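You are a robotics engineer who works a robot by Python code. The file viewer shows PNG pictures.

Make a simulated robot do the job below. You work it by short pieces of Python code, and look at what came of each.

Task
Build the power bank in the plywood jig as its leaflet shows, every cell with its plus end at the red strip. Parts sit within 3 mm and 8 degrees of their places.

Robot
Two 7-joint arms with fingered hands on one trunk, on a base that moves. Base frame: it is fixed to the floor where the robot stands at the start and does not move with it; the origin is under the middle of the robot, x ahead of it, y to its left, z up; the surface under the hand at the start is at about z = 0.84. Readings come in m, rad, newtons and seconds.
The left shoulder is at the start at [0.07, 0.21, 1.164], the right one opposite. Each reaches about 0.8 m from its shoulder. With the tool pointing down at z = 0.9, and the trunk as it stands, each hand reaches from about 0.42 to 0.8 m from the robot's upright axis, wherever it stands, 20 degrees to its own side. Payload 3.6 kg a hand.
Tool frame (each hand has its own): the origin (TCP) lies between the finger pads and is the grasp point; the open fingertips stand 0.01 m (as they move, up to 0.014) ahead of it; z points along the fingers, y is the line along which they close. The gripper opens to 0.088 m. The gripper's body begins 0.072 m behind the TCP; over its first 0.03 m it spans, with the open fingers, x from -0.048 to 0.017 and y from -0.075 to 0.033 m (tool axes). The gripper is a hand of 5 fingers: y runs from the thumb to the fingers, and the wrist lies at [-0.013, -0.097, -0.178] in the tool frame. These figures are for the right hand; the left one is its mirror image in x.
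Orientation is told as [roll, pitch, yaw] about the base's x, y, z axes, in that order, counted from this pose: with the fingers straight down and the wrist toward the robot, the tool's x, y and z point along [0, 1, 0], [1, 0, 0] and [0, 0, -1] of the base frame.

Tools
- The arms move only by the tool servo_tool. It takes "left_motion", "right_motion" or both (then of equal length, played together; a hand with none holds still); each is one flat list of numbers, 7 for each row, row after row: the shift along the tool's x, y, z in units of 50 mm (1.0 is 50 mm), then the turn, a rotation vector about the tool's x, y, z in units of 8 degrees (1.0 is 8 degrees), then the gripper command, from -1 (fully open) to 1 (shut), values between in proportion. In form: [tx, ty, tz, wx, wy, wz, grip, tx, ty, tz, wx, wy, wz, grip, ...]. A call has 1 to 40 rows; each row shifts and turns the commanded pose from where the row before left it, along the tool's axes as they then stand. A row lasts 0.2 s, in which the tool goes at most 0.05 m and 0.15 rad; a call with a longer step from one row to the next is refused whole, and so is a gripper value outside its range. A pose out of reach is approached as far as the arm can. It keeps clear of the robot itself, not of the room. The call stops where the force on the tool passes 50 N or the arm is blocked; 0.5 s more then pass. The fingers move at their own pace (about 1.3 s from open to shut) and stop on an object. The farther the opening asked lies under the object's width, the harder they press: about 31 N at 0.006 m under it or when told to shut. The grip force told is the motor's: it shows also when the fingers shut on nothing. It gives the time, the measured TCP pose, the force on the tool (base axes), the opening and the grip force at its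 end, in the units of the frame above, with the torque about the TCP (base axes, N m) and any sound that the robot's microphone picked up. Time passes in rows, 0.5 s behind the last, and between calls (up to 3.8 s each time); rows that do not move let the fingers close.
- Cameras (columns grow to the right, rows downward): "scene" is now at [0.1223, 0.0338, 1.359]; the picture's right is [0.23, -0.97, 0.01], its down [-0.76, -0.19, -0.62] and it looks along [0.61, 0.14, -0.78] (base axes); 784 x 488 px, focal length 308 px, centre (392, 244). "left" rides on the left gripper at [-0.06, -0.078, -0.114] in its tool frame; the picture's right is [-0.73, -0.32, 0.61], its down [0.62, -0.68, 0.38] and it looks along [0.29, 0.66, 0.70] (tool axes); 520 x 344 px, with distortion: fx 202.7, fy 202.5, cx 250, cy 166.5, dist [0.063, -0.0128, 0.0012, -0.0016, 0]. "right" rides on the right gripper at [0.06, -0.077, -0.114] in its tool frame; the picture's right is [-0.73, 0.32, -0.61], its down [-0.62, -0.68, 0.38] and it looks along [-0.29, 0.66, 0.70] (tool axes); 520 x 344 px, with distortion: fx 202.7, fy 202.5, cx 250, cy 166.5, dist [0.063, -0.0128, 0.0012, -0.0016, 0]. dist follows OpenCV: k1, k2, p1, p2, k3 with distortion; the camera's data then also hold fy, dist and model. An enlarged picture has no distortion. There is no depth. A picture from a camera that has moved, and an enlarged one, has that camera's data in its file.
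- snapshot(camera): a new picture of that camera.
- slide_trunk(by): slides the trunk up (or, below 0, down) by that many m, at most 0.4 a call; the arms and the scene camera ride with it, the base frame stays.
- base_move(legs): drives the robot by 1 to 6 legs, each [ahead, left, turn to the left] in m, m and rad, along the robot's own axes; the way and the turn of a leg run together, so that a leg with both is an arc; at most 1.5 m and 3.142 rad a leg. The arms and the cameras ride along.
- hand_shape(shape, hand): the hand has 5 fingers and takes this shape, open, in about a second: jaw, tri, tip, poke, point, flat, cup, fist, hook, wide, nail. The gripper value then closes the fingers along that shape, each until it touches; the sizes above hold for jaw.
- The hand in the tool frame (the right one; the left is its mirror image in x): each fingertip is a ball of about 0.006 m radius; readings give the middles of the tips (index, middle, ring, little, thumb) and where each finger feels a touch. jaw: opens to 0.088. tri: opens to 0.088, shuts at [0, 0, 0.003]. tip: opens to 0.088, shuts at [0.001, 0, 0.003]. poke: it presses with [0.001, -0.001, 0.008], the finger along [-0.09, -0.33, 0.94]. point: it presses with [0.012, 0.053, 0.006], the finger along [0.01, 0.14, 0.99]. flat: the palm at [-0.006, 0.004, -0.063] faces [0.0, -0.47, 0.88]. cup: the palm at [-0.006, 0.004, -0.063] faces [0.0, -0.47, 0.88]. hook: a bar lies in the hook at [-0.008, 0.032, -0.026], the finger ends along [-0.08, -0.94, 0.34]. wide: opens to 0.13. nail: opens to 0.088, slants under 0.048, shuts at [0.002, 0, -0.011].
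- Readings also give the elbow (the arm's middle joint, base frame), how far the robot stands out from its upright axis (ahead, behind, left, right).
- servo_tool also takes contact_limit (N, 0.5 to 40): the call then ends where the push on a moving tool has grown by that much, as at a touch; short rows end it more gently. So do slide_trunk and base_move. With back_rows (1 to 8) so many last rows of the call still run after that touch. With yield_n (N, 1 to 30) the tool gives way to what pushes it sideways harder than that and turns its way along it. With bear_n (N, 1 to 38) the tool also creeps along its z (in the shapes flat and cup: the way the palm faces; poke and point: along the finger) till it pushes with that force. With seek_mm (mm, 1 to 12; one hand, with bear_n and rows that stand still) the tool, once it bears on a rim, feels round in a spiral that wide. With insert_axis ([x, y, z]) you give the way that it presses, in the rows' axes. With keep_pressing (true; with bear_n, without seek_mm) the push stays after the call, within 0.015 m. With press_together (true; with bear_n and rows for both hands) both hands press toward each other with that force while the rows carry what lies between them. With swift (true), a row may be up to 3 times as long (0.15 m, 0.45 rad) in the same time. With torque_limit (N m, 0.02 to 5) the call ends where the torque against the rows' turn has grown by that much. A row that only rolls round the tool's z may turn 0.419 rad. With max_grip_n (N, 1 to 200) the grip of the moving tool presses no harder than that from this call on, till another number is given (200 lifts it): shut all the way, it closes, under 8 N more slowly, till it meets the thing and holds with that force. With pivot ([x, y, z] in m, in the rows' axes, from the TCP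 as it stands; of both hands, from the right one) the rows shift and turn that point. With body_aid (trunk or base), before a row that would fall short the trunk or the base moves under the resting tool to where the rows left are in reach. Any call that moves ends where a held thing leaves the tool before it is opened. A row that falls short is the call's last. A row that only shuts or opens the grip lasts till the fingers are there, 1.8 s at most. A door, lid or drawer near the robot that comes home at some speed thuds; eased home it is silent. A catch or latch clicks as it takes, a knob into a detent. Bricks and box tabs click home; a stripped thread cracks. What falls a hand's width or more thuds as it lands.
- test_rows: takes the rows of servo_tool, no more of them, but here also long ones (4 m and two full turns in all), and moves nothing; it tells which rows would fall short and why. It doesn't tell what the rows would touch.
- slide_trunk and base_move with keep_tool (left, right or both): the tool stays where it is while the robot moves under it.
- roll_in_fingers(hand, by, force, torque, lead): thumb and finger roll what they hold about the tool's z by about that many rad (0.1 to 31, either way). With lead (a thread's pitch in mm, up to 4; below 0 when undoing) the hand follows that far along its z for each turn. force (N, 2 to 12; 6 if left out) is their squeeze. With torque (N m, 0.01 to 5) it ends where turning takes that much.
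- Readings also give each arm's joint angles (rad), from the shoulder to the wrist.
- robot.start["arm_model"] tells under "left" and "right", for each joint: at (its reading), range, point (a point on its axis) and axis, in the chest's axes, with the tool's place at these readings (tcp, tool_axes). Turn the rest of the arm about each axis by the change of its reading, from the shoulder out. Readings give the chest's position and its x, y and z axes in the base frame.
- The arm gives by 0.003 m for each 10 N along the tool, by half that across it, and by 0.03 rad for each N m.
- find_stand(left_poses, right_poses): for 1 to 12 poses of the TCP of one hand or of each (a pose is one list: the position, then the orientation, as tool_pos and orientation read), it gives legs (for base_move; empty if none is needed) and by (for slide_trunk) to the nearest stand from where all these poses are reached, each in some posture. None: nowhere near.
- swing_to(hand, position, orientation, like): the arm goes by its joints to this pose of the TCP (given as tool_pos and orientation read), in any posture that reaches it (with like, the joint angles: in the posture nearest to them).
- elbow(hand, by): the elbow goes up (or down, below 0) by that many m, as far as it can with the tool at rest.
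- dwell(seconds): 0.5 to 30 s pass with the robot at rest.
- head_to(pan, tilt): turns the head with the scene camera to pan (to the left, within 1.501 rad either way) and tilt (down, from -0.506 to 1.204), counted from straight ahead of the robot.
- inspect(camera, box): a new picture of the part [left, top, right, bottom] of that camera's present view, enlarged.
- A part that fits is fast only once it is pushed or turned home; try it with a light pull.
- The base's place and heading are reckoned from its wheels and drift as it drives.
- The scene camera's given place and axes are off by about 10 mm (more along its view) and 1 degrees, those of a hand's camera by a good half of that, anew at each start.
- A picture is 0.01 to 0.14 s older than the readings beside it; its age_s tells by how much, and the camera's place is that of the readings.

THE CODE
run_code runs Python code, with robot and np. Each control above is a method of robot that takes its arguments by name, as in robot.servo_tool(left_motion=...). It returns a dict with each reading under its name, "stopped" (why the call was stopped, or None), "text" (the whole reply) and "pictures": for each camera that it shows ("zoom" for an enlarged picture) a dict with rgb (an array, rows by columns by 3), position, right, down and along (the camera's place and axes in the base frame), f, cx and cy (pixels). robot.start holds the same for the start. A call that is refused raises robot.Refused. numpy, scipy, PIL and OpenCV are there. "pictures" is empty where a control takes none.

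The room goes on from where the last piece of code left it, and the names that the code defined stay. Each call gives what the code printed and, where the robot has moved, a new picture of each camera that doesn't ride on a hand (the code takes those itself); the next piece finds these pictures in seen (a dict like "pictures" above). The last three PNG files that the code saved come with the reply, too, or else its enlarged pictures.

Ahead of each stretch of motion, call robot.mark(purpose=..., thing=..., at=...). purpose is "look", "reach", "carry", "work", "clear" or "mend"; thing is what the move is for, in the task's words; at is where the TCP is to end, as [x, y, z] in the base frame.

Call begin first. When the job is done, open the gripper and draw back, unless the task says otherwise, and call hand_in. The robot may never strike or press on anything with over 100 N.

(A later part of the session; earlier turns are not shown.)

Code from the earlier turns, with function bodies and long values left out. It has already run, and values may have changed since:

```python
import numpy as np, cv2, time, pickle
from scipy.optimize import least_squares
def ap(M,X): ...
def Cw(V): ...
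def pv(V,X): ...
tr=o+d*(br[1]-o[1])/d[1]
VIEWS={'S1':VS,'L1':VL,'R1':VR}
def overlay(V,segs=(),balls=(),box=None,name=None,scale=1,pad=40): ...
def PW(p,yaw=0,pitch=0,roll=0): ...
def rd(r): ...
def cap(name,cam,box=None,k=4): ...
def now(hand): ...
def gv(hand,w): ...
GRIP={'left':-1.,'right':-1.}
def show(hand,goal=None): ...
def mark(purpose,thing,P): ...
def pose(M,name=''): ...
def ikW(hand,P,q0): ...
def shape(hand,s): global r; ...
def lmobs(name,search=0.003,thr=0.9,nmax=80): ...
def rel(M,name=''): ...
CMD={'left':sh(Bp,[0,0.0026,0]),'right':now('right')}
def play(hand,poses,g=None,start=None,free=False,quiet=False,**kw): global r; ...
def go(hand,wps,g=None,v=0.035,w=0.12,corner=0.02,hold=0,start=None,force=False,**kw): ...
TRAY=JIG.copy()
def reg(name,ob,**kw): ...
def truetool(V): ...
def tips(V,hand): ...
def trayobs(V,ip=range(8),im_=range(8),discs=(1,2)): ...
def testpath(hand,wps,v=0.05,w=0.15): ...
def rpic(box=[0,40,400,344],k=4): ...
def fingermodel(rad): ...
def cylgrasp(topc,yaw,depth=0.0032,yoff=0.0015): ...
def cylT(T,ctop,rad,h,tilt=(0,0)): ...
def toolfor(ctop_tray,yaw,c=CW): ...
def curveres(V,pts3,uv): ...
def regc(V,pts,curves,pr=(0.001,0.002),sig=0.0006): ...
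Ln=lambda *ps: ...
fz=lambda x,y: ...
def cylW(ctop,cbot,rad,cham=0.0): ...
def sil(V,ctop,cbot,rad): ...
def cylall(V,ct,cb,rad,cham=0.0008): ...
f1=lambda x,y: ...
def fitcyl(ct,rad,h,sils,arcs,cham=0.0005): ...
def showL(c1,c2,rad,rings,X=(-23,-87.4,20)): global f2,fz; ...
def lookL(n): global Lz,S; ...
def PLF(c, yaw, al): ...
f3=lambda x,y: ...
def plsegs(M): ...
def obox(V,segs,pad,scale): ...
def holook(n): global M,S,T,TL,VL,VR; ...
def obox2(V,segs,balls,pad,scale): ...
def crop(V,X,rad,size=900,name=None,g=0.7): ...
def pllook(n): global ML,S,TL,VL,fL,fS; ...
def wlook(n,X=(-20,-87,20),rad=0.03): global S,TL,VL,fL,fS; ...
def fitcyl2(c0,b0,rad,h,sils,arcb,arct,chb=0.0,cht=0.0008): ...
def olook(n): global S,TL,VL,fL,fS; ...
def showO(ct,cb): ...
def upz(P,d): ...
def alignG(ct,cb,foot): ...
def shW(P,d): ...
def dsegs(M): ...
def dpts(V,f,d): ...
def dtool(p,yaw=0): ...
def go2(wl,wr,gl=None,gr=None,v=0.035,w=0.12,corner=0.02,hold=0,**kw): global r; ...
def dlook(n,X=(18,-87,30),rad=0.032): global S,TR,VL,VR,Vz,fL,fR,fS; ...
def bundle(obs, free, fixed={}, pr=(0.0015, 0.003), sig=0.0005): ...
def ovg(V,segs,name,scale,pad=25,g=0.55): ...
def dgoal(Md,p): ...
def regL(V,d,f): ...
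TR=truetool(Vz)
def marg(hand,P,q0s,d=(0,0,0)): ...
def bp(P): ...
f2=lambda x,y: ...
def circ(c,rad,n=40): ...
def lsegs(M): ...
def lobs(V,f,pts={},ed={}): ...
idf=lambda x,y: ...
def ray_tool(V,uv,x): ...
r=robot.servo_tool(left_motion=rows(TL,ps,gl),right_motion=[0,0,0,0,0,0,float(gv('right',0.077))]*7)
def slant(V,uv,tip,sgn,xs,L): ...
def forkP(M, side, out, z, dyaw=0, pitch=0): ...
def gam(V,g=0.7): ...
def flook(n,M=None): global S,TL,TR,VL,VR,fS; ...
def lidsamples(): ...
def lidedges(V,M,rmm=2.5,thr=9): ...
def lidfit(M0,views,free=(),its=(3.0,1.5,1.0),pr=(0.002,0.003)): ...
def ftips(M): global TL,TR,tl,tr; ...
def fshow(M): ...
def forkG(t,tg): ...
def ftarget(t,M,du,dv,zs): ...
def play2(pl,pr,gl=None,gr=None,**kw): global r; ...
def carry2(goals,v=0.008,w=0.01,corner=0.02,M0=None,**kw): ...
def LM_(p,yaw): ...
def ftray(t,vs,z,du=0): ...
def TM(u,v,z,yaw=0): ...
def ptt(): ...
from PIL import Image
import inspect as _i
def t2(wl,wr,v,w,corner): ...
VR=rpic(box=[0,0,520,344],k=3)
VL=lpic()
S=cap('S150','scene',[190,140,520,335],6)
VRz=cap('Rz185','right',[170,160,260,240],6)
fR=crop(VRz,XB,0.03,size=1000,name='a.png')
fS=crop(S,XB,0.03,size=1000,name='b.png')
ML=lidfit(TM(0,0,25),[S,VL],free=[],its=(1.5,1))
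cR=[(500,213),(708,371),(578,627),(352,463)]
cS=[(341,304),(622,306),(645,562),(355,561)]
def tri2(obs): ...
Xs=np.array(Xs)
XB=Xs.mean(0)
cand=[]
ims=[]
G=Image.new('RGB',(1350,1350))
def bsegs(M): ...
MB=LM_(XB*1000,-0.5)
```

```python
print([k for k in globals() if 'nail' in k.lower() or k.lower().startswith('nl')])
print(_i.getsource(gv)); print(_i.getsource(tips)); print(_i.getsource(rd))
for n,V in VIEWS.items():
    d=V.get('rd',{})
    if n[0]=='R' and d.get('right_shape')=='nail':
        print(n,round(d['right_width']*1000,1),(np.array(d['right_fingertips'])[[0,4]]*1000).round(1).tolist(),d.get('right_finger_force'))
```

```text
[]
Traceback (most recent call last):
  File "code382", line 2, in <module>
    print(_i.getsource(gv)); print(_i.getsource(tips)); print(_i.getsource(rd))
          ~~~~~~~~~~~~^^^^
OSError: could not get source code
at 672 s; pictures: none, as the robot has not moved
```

```python
print(VIEWS['R184']['rd'].keys())
for n,V in VIEWS.items():
    d=V.get('rd',{})
    if n[0]=='R' and 'right_fingertips' in d:
        t=(np.array(d['right_fingertips'])[[0,4]]*1000).round(1)
        if t[0,2]<-2 and 8<t[0,1]<26: print(n,round(d.get('right_width',0)*1000,1),t.tolist(),d.get('right_finger_force'))
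print([ (w,round(gv('right',w),3)) for w in (0.03,0.036,0.05)])
```

```text
dict_keys(['stopped', 'time_s', 'left_tool_pos', 'left_orientation', 'left_ft_force', 'left_wrist_torque', 'left_width', 'left_finger_force', 'left_shape', 'left_fingertips', 'left_joint angles', 'left_elbow', 'right_tool_pos', 'right_orientation', 'right_ft_force', 'right_wrist_torque', 'right_width', 'right_finger_force', 'right_shape', 'right_fingertips', 'right_joint angles', 'right_elbow', 'trunk travel left (down, up)', 'robot x, y, heading', 'stands out', 'chest position', 'chest axes', 'head pan, tilt'])
R11 23.7 [[1.1, 17.9, -10.3], [1.6, -17.9, -10.5]] 0.0
R13 23.0 [[2.3, 17.5, -11.7], [1.3, -17.9, -10.6]] 0.1
R14 23.7 [[2.1, 18.3, -10.8], [0.5, -17.8, -11.1]] 0.1
R15 10.2 [[3.5, 8.5, -11.1], [2.5, -13.6, -11.1]] 5.1
R16 8.8 [[2.5, 8.8, -10.6], [1.6, -12.6, -11.9]] 5.0
R17 8.8 [[2.5, 8.8, -10.6], [1.6, -12.6, -11.9]] 5.0
R106 26.2 [[2.4, 17.8, -10.6], [0.1, -20.0, -11.9]] 5.3
R107 23.6 [[2.4, 18.9, -10.6], [2.2, -19.5, -11.2]] 5.4
R108 23.6 [[2.4, 18.9, -10.6], [2.2, -19.5, -11.2]] 4.5
R109 23.6 [[2.3, 16.7, -11.0], [2.2, -19.5, -11.2]] 5.5
R109z 23.6 [[2.3, 16.7, -11.0], [2.2, -19.5, -11.2]] 5.5
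R110 23.6 [[2.3, 16.7, -11.0], [2.2, -19.5, -11.2]] 4.8
Rz62 23.6 [[2.3, 16.7, -11.0], [2.2, -19.5, -11.2]] 4.8
R111 23.6 [[2.3, 16.7, -11.0], [2.2, -19.5, -11.2]] 5.6
Rz63 23.6 [[2.3, 16.7, -11.0], [2.2, -19.5, -11.2]] 5.6
R112 37.6 [[0.4, 24.4, -10.9], [0.6, -24.9, -12.1]] 0.2
Rz64 37.6 [[0.4, 24.4, -10.9], [0.6, -24.9, -12.1]] 0.2
R141 29.5 [[1.2, 21.4, -11.1], [1.6, -20.8, -11.3]] 0.2
Rz119 29.5 [[1.2, 21.4, -11.1], [1.6, -20.8, -11.3]] 0.2
R142 17.7 [[2.2, 13.5, -9.6], [1.8, -16.5, -12.3]] 5.3
Rz120 17.7 [[2.2, 13.5, -9.6], [1.8, -16.5, -12.3]] 5.3
R143 17.6 [[2.2, 13.5, -9.6], [1.7, -16.3, -10.6]] 4.6
Rz121 17.6 [[2.2, 13.5, -9.6], [1.7, -16.3, -10.6]] 4.6
R144 17.2 [[2.2, 13.5, -9.6], [1.4, -16.4, -11.0]] 4.7
Rz122 17.2 [[2.2, 13.5, -9.6], [1.4, -16.4, -11.0]] 4.7
R145 16.9 [[2.2, 13.5, -9.6], [3.0, -17.3, -10.6]] 5.0
Rz123 16.9 [[2.2, 13.5, -9.6], [3.0, -17.3, -10.6]] 5.0
R146 16.9 [[2.2, 13.5, -9.6], [2.7, -16.5, -10.9]] 4.6
Rz124 16.9 [[2.2, 13.5, -9.6], [2.7, -16.5, -10.9]] 4.6
R147 24.6 [[1.0, 19.5, -10.7], [1.6, -20.0, -10.9]] 0.0
Rz125 24.6 [[1.0, 19.5, -10.7], [1.6, -20.0, -10.9]] 0.0
Rb132 37.0 [[1.3, 24.2, -11.1], [0.7, -25.0, -11.8]] 0.1
[(0.03, 0.318), (0.036, 0.182), (0.05, -0.136)]
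at 672 s; pictures: none, as the robot has not moved
```

```python
def toolcrop(n,Xt,rad,size,segs=(),balls=()):
    V=VIEWS[n]; T=truetool(V); X=ap(T,np.array(Xt)/1000); f=crop(V,X,rad,size=size,name='t.png',g=0.6); I=Image.open('t.png').copy()
    return I,f,T
G=Image.new('RGB',(1400,1400))
for i,n in enumerate(['Rz119','Rz125','Rb132','Rz64']):
    I,f,T=toolcrop(n,(0,0,-8),0.036,700); G.paste(I,((i%2)*700,(i//2)*700))
G.save('a.png')
# scene views taken at the same times
tm={n:VIEWS[n]['rd']['time_s'] for n in ['R11','R13','R14','R112','R141','R147','Rb132']}
for n,t in tm.items(): print(n,t,[m for m,V in VIEWS.items() if 'rd' in V and abs(V['rd'].get('time_s',-1)-t)<0.01])
```

```text
R11 244.5 ['S25', 'R11']
R13 252.9 ['R13']
R14 256.3 ['R14', 'S27']
R112 373.9 ['R112', 'Rz64', 'S64', 'S64z']
R141 577.2 ['R141', 'Rz119', 'S119']
R147 590.5 ['R147', 'Rz125', 'S125', 'S125z', 'Lz125', 'S126', 'S126f', 'Lf126', 'Ll126']
Rb132 610.5 ['L152', 'S132', 'Rb132']
at 672 s; pictures: t.png, a.png
```

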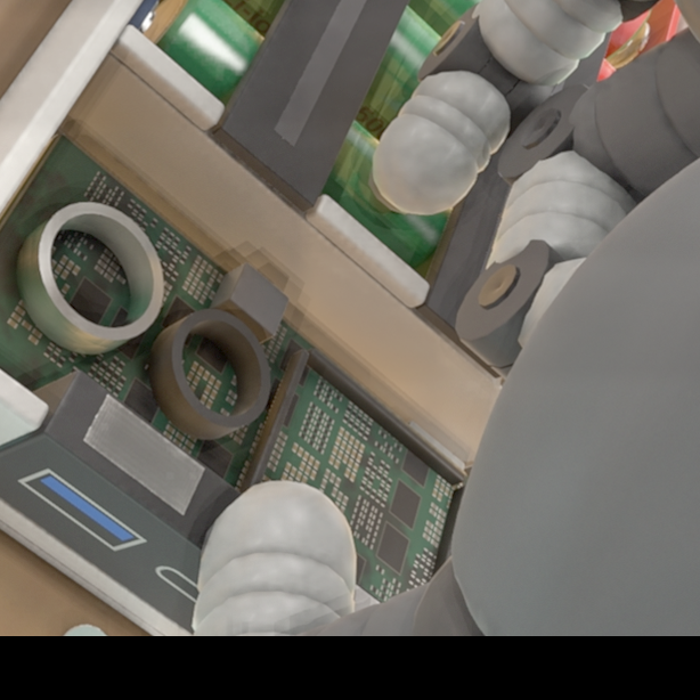

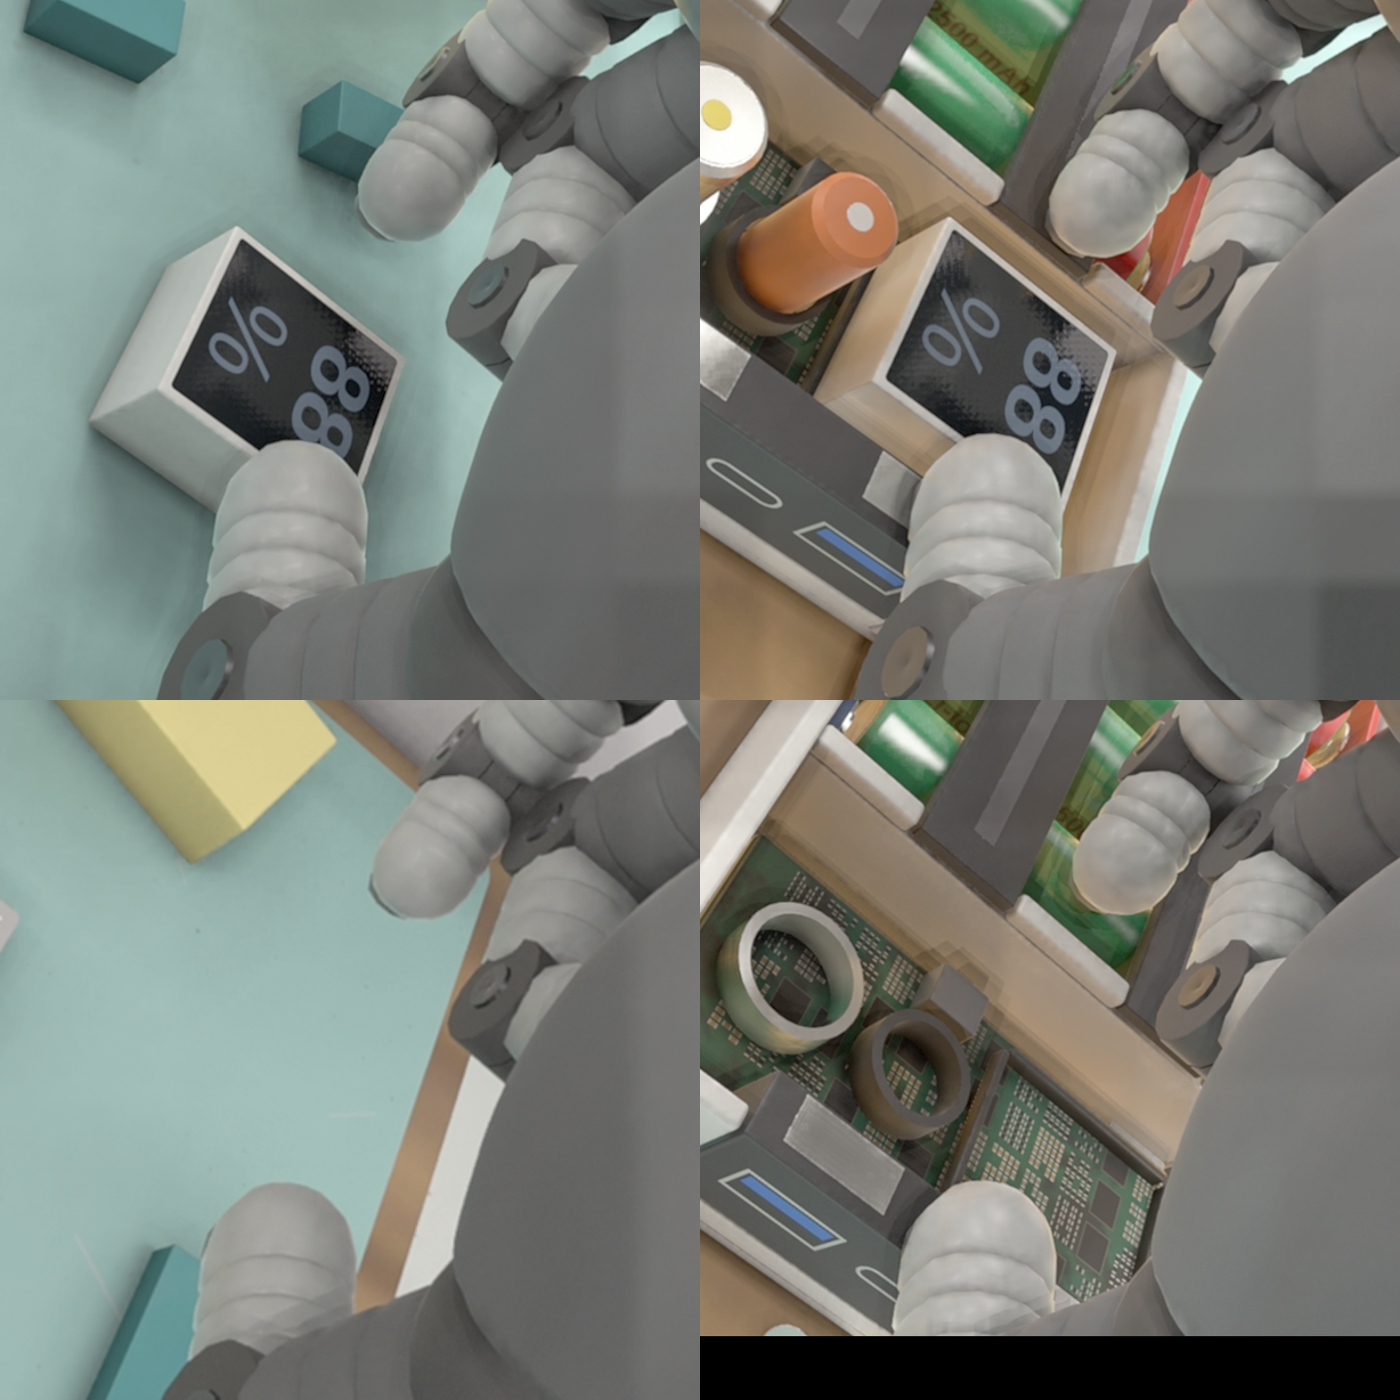

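```python
G=Image.new('RGB',(1800,1200))
for i,(n,m) in enumerate([('S119','Rz119'),('S125z','Rz125'),('Lz125','Rz125'),('L152','Rb132'),('S64z','Rz64'),('S132','Rb132')]):
    V=VIEWS[n]; T=truetool(VIEWS[m]); X=ap(T,np.array((0,0,-11))/1000); crop(V,X,0.036,size=600,name='t.png',g=0.6); G.paste(Image.open('t.png'),((i%3)*600,(i//3)*600))
    d=ap(np.linalg.inv(T),Cw(V)[:3,3]); print(n,(d/np.linalg.norm(d)).round(2))
G.save('a.png'); import os; os.remove('t.png')
```

```text
S119 [ 0.64 -0.09 -0.76]
S125z [ 0.43 -0.22 -0.88]
Lz125 [ 0.28  0.74 -0.61]
L152 [-0.05 -1.    0.02]
S64z [ 0.4  -0.22 -0.89]
S132 [ 0.18 -0.73 -0.66]
at 672 s; pictures: a.png
```

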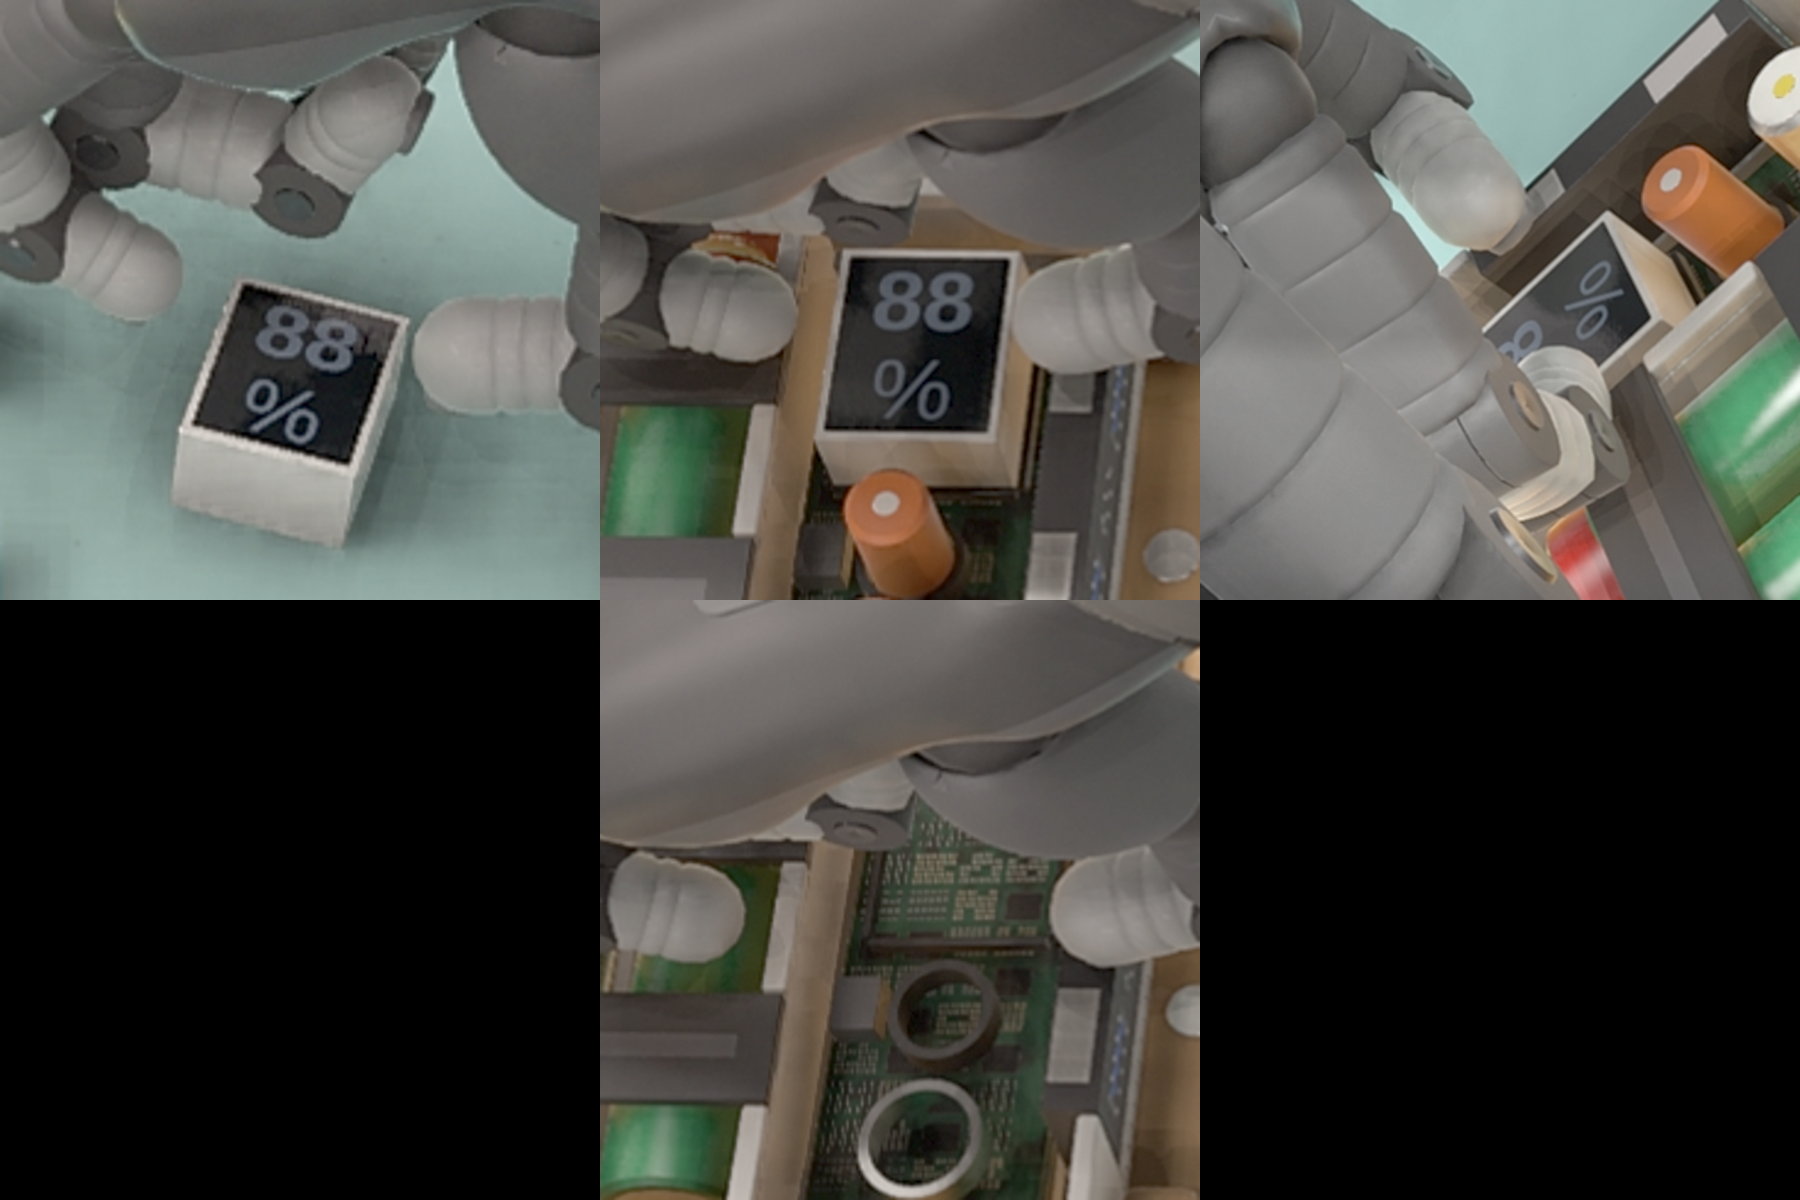

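```python
V=VIEWS['R184']; h,w=V['img'].shape[:2]; s=w/1300
def ray(V,uv):
    C=Cw(V); d=C[:3,:3]@np.linalg.solve(V['K'],np.array([uv[0],uv[1],1.])); return C[:3,3],d/np.linalg.norm(d)
o1,a=ray(V,np.array((371,572))*s); _,b=ray(V,np.array((875,14))*s); n1=np.cross(a,b)
Sf=cap('S151','scene',[380,40,480,210],4); Sf['dx']=S['dx'].copy(); Image.fromarray(Sf['img']).save('a.png'); print(Sf['img'].shape)
print('corner on mat',o1+a*(0.8425-o1[2])/a[2])
for uv in ((558,378),(620,452),(617,332)):
    o,d=ray(V,np.array(uv)*s); print('yellow at mat level',(o+d*(0.8405-o[2])/d[2]).round(3),'at 0.87',(o+d*(0.87-o[2])/d[2]).round(3))
for v in (-0.637,-0.642,-0.647):
    print(v,[(o+d*(v-o[1])/d[1]).round(3) for o,d in (ray(V,np.array(uv)*s) for uv in ((371,572),(600,318),(875,14)))])
```

```text
(680, 784, 3)
corner on mat [ 0.6271 -0.635   0.8425]
yellow at mat level [ 0.766 -0.657  0.84 ] at 0.87 [ 0.735 -0.65   0.87 ]
yellow at mat level [ 0.752 -0.709  0.84 ] at 0.87 [ 0.723 -0.695  0.87 ]
yellow at mat level [ 0.837 -0.675  0.84 ] at 0.87 [ 0.795 -0.666  0.87 ]
-0.637 [array([ 0.633, -0.637,  0.824]), array([ 0.699, -0.637,  0.938]), array([ 0.756, -0.637,  1.039])]
-0.642 [array([ 0.649, -0.642,  0.779]), array([ 0.728, -0.642,  0.917]), array([ 0.797, -0.642,  1.04 ])]
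-0.647 [array([ 0.665, -0.647,  0.733]), array([ 0.758, -0.647,  0.895]), array([ 0.839, -0.647,  1.04 ])]
at 672 s; pictures: a.png
```

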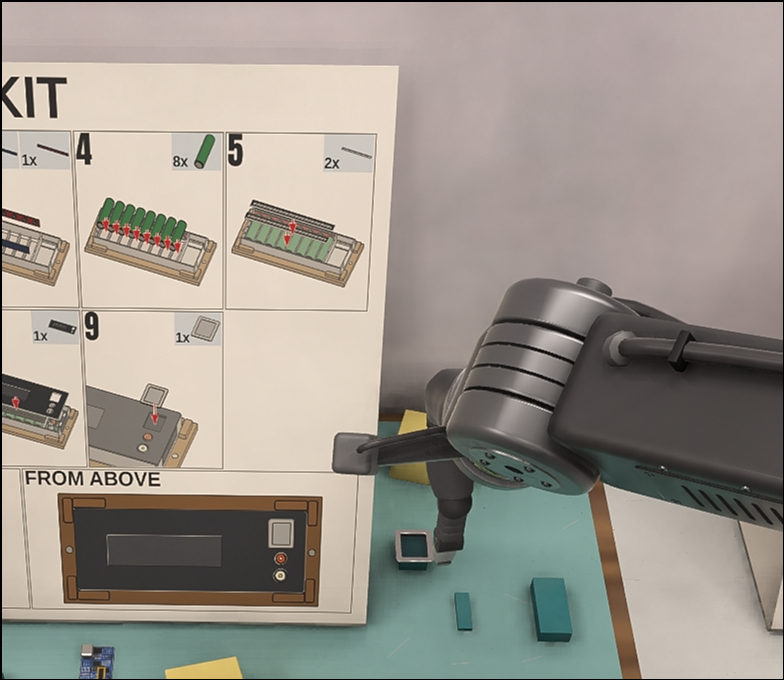

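```python
MB=LM_(XB*1000,-0.2)
tipR=np.array([1.8,0,-11])/1000
def bezgrip(M,dz,yaw=None):
    yw=np.degrees(np.arctan2(M[1,0],M[0,0])) if yaw is None else yaw
    P=PW(M[:3,3],yw,0,0); P[:3,3]=M[:3,3]+np.array([0,0,dz/1000])-P[:3,:3]@tipR; return P
Pg=bezgrip(MB,-0.7); Phov=upz(Pg,0.016)
CMD['right']=CMD['right']
wl=[shW(CMD['left'],(0,0,15)),shW(CMD['left'],(0,45,45))]
wr=[upz(Phov,0.02),Phov]
print(t2(wl,wr,0.02,0.08,0.012),testpath('right',wr+[Pg]))
pose(Pg)
```

```text
2 right hand would fall short: row 2 (row 2: the arm is stretched; short by 0.009 m and 0.0 rad; the last pose is in reach with the trunk moved by -0.05 m; with body_aid the robot looks for a place from which the rows are in reach)
(6, True, True) False
 [ 687.4 -669.6  840.9] rpy [180.    0.   89.8]
at 672 s; pictures: scene
```

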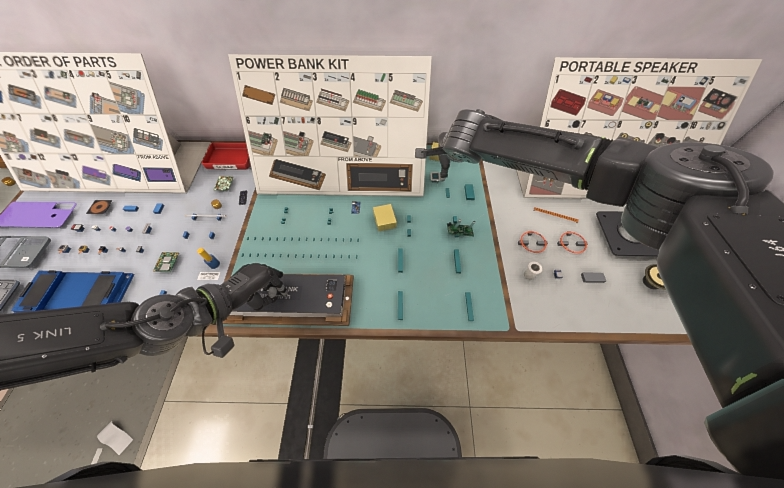

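```python
dT=0.055
Lw=shW(CMD['left'],(0,45,45+dT*1000))
for yaw,pitch,roll in ((-30,-10,-20),(-40,-10,-25),(-45,-5,-30)):
    Q=PW(Lw[:3,3],yaw,pitch,roll)
    wl=[shW(CMD['left'],(0,0,20)),Q]; wr=[upz(Phov,dT)]
    print(yaw,t2(wl,wr,0.025,0.08,0.012),round(ikW('left',Q,np.array(r['left_joint angles']))[1],2))
qr=np.array(r['right_joint angles'])
print([round(marg('right',P,[qr],(0,0,-dT))[1],2) for P in (Pg,Phov,bezgrip(TM(18,-87.2,32),0),bezgrip(TM(18,-87.2,70),0))])
```

```text
-30 (7, True, True) 0.24
-40 (7, True, True) 0.34
-45 (7, True, True) 0.46
[np.float64(0.29), np.float64(0.35), np.float64(0.13), np.float64(0.13)]
at 672 s; pictures: scene
```

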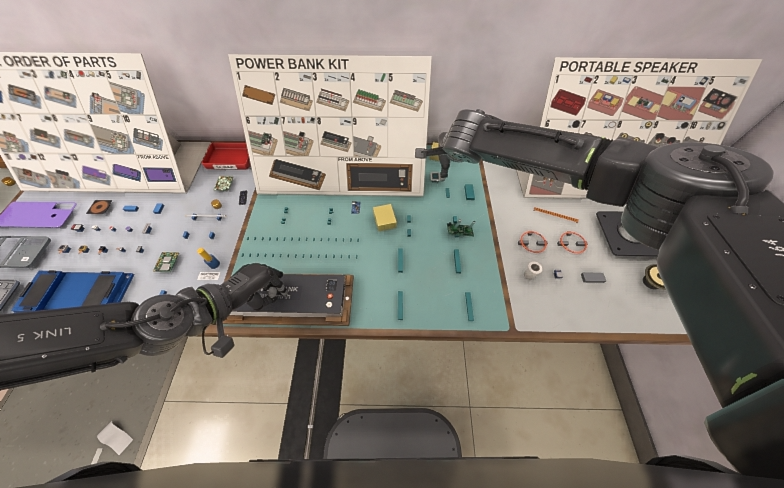

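```python
mark('reach','bezel',Pg)
shape('right','nail')
wl=[shW(CMD['left'],(0,0,20)),PW(Lw[:3,3],-40,-10,-25)]; wr=[upz(Phov,dT)]
go2(wl,wr,gr=gv('right',0.038),v=0.025,w=0.08,corner=0.012,max_grip_n=200)
r=robot.slide_trunk(by=-dT); print(r['stopped'],r['chest position'])
for h in ('left','right'): CMD[h]=now(h); show(h)
print((np.array(r['right_fingertips'])*1000).round(1).tolist())
def blook(n,X,rad=0.035):
    global VR,VRz,S,TR,tr,fR,fS
    VR=rpic(box=[0,0,520,344],k=2)
    VRz=cap('Rz%d'%n,'right',[180,140,300,260],6); VRz['dx']=VR['dx'].copy()
    S=cap('S%d'%n,'scene',[190,120,520,335],6); reg('S%d'%n,lmobs('S%d'%n)+trayobs(S,(),(),(1,2)))
    TR=truetool(VRz); tr=tips(VRz,'right')[[0,4]]; print('tips',(tr*1000).round(1).tolist())
    fR=crop(VRz,X,rad,size=1000,name='a.png'); fS=crop(S,X,rad,size=1000,name='b.png')
blook(152,XB)
```

```text
nail 0.0835 [[-0.0005, 0.0465, 0.0035], [-0.0063, -0.0029, -0.0408], [-0.0211, -0.0068, -0.0475], [-0.0299, -0.007, -0.0523], [-0.0005, -0.0475, 0.0022]]
left at [ 346.5 -303.   980.7] rpy [-13.8 -23.1 -35.1] w 0.2 f 0.2 F [ 0.2 -0.1  0.2] err [ 0.7 -0.7 -2.1] mm [ 0.14 -0.06 -0.14] deg | stopped: None
    left joints allow a turn about the tool's z of: [5.061, 0.0]
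    right joints allow a turn about the tool's z of: [0.524, -0.349]
right at [ 686.6 -669.9  911.4] rpy [ 0.2  0.  -0.5] w 38.1 f 0.0 F [-0.5  0.6  0.2] err [-0.8 -0.3 -0.5] mm [ 0.17  0.02 -0.29] deg | stopped: None
    left joints allow a turn about the tool's z of: [5.061, 0.0]
    right joints allow a turn about the tool's z of: [0.524, -0.349]
None [0.1508, -0.5477, 1.2145]
left at [ 346.7 -303.6  927.4] rpy [-13.9 -23.  -35. ] w 0.2 f 0.1 F [0.  1.  0.1] | stopped: None
right at [ 686.8 -670.8  857.6] rpy [ 0.2  0.  -0.5] w 38.1 f 0.0 F [ 0.5  0.3 -0.7] | stopped: None
[[1.2, 25.3, -11.1], [-6.6, -3.0, -38.2], [-21.1, -6.2, -46.8], [-30.8, -7.0, -52.1], [1.3, -24.5, -12.5]]
reg R186 9 mrad med 0.65 max 1.99 dx [ 0.4  0.7  0.7 -1.  -0.1 -0.5]
R186
reg S152 124 mrad med 0.09 max 0.90 dx [ 0.7 -0.2  0.4 -0.9  0.1 -0.2]
tips [[712.9, -670.6, 869.5], [663.1, -670.1, 871.0]]
at 678 s; pictures: scene, a.png, b.png
```

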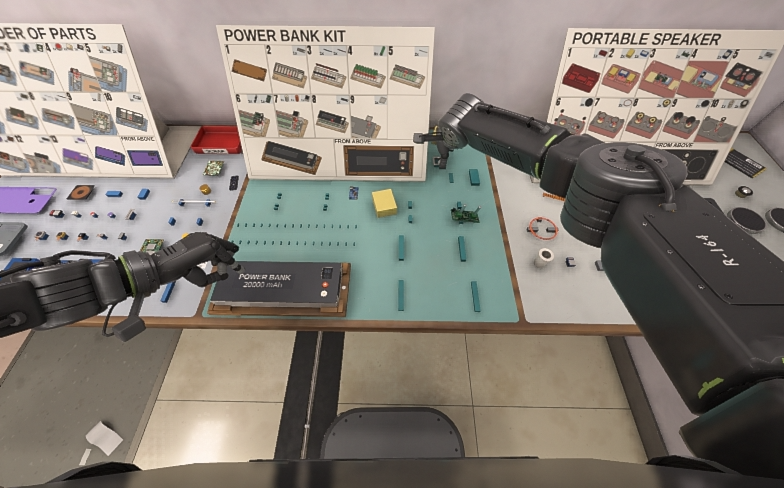

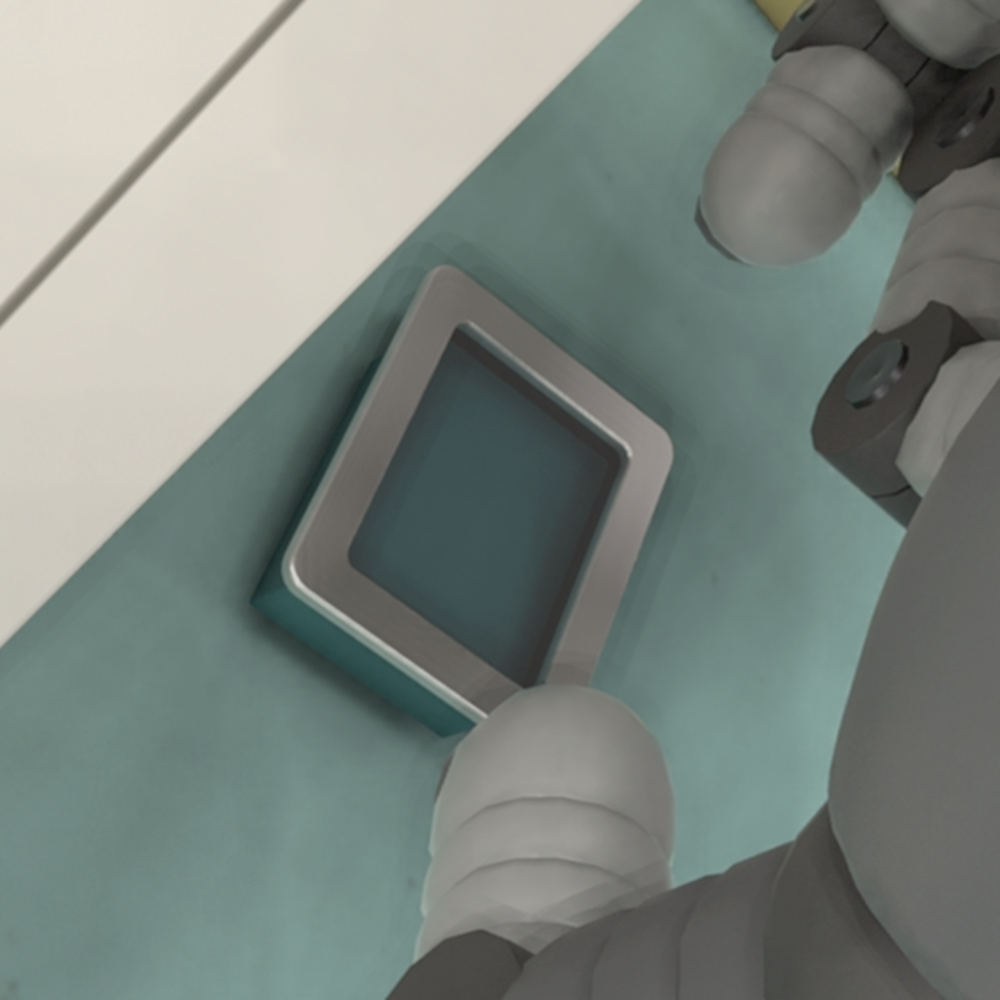

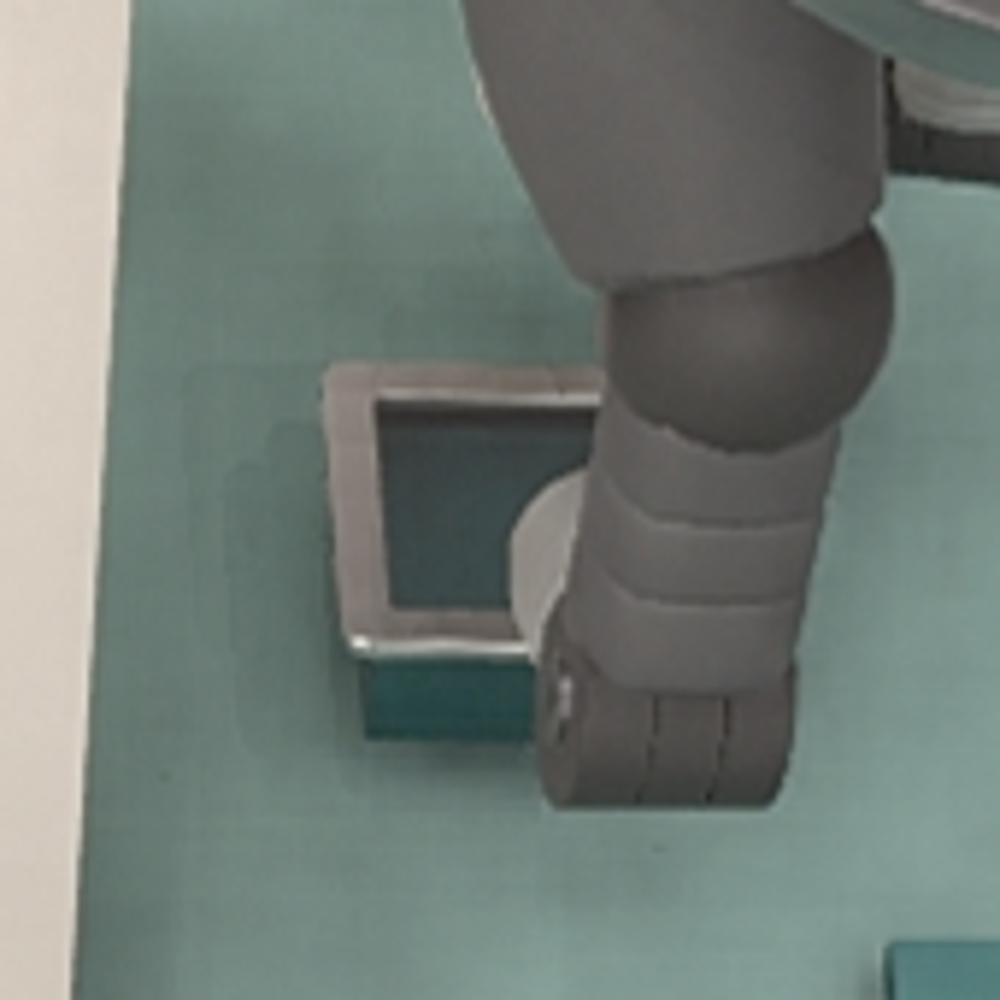

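```python
A,B=10.25,8.45
pts=[(VRz,np.array([A,B,0])/1000,fR(459,318)),(VRz,np.array([A,-B,0])/1000,fR(635,453)),(VRz,np.array([-A,B,0])/1000,fR(344,562)),(S,np.array([A,B,0])/1000,fS(374,394)),(S,np.array([-A,B,0])/1000,fS(388,609))]
for V,X,uv in pts: print((pv(V,ap(MB,X))-uv)/V['K'][0,0]*ap(np.linalg.inv(Cw(V)),XB)[2]*1000)
for V,nm in ((VRz,'a.png'),(S,'b.png')):
    V2=dict(V); V2['img']=np.array(gam(V)); overlay(V2,segs=bsegs(MB),balls=[(x,0.006) for x in tr],scale=2.5 if V is VRz else 5,pad=30,name=nm)
```

```text
[0.352  0.0827]
[ 0.0262 -0.0419]
[ 0.4576 -0.5027]
[0.1038 0.2988]
[ 0.2721 -0.1926]
at 678 s; pictures: a.png, b.png
```

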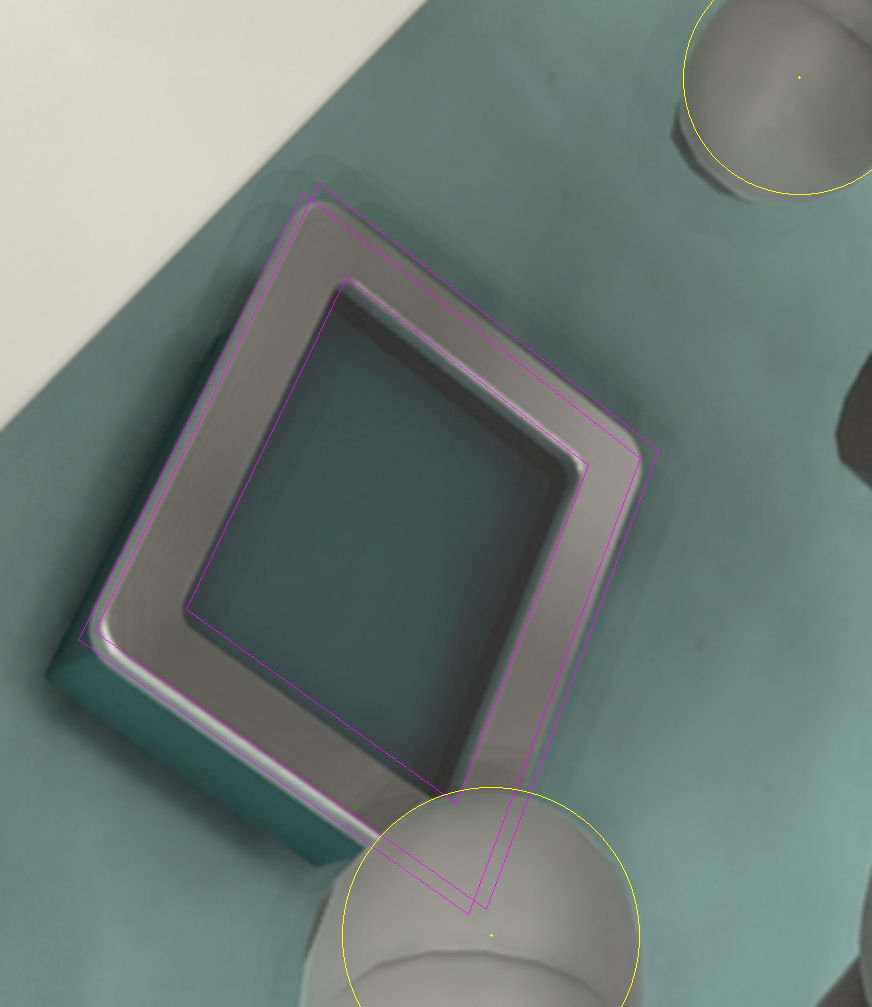

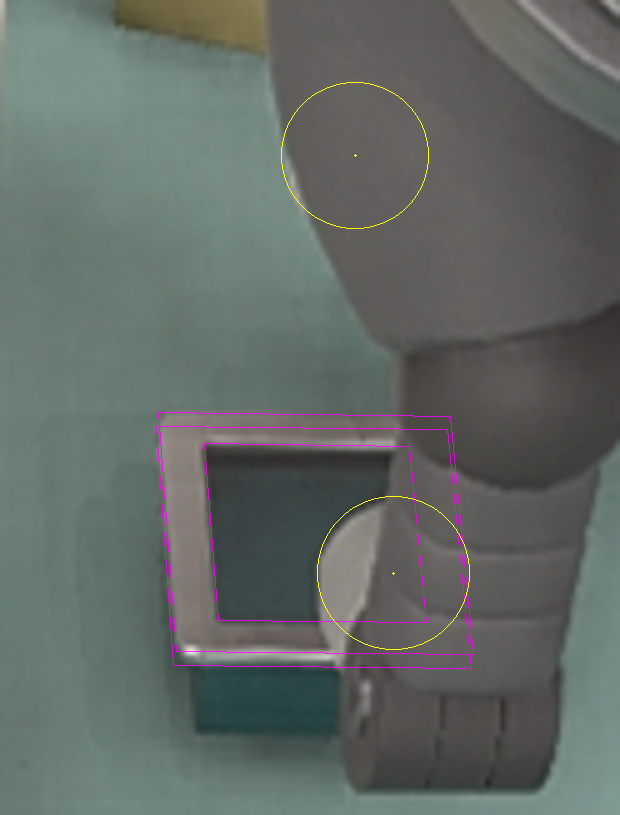

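```python
tipR=np.array([2.0,-0.3,-11.05])/1000
Pg=PW(XB,-0.2,-1,0); Pg[:3,3]=np.array([687.2,-667.7,852.2])/1000-Pg[:3,:3]@tipR
goal=Pg@np.linalg.inv(TR)@CMD['right']
go('right',[upz(goal,0.008),goal],g=gv('right',0.034),v=0.004,w=0.02,corner=0.004,hold=2)
blook(153,XB); print('want',(ap(Pg,tipR)*1000).round(1),'have',(ap(TR,tipR)*1000).round(1),(np.array(r['right_fingertips'])[[0,4]]*1000).round(1).tolist())
for V,nm in ((VRz,'a.png'),(S,'b.png')):
    V2=dict(V); V2['img']=np.array(gam(V)); overlay(V2,segs=bsegs(MB),balls=[(x,0.006) for x in tr],scale=2.5 if V is VRz else 5,pad=60,name=nm)
```

```text
right at [ 686.6 -667.5  840. ] rpy [ 0.1 -0.9 -0.1] w 33.5 f 0.0 F [-0.1 -0.5  0.1] err [-0.2  1.3 -0.3] mm [0.1  0.16 0.09] deg | stopped: None
    right joints allow a turn about the tool's z of: [0.524, -0.175]
reg R187 9 mrad med 0.61 max 2.77 dx [-0.3 -0.3  0.  -0.6 -0.1 -1.4]
R187
reg S153 125 mrad med 0.09 max 5.24 dx [ 0.6 -0.1  0.4 -0.9  0.1 -0.3]
tips [[710.7, -667.2, 851.8], [664.0, -667.3, 852.4]]
want [ 687.2 -667.7  852.2] have [ 687.3 -666.5  851.5] [[1.3, 23.1, -11.0], [1.3, -23.6, -12.3]]
at 680 s; pictures: scene, a.png, b.png
```

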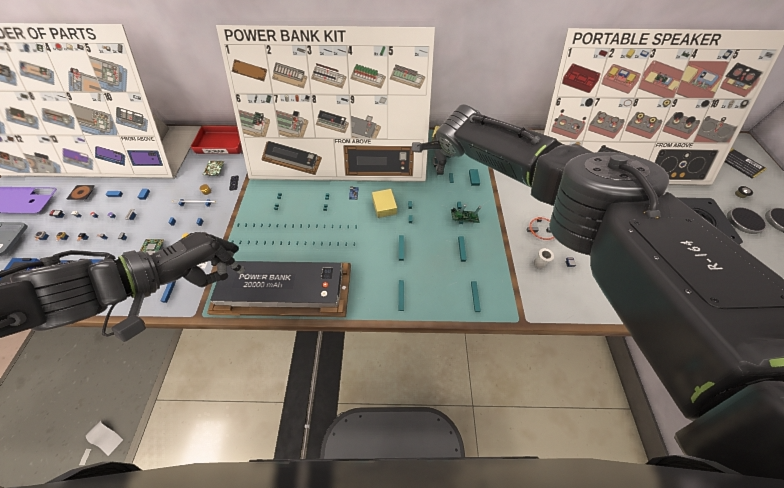

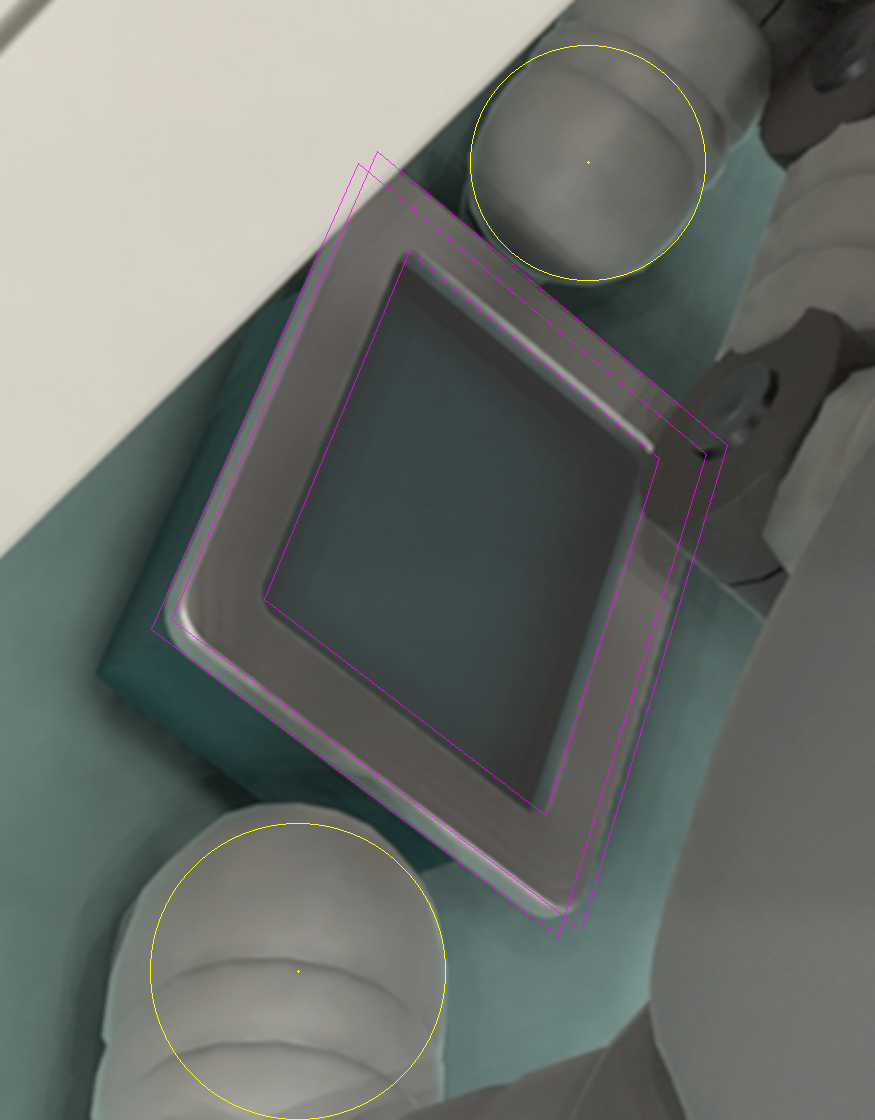

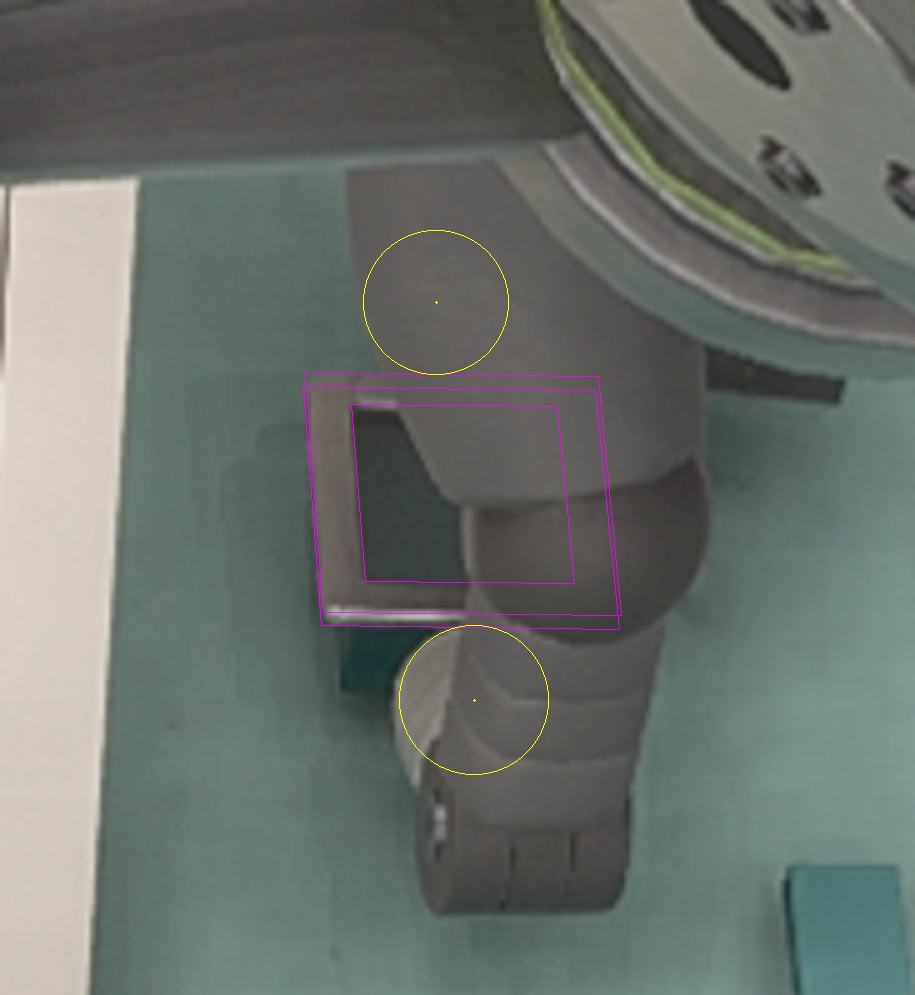

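```python
goal=shW(CMD['right'],(0,-0.8,0.7))
play('right',[goal,goal]+[goal]*3,g=[GRIP['right']]*2+[1.]*3,max_grip_n=4)
print((np.array(r['right_fingertips'])[[0,4]]*1000).round(1).tolist())
blook(154,XB)
for V,nm in ((VRz,'a.png'),(S,'b.png')):
    V2=dict(V); V2['img']=np.array(gam(V)); overlay(V2,segs=bsegs(MB),balls=[(x,0.006) for x in tr],scale=2.5 if V is VRz else 5,pad=60,name=nm)
```

```text
right at [ 687.4 -668.3  841. ] rpy [ 0.1 -0.9 -0.1] w 18.8 f 3.9 F [-0.3  0.2  1.2] err [ 0.5  1.3 -0. ] mm [0.1  0.16 0.09] deg | stopped: None
    right_touch: [[0.0019, 0.0101, -0.0089], -, -, -, [0.0, -0.0125, -0.0087]]
    right joints allow a turn about the tool's z of: [0.524, -0.175]
[[1.9, 14.5, -11.4], [1.5, -15.4, -11.8]]
reg R188 9 mrad med 1.18 max 3.17 dx [ 1.4  0.3 -0.1 -0.3 -0.1  0.4]
R188
reg S154 123 mrad med 0.08 max 0.89 dx [ 0.6  0.1  0.2 -0.8  0.1 -0.4]
tips [[702.2, -667.6, 852.5], [672.3, -668.0, 852.4]]
at 682 s; pictures: scene, a.png, b.png
```

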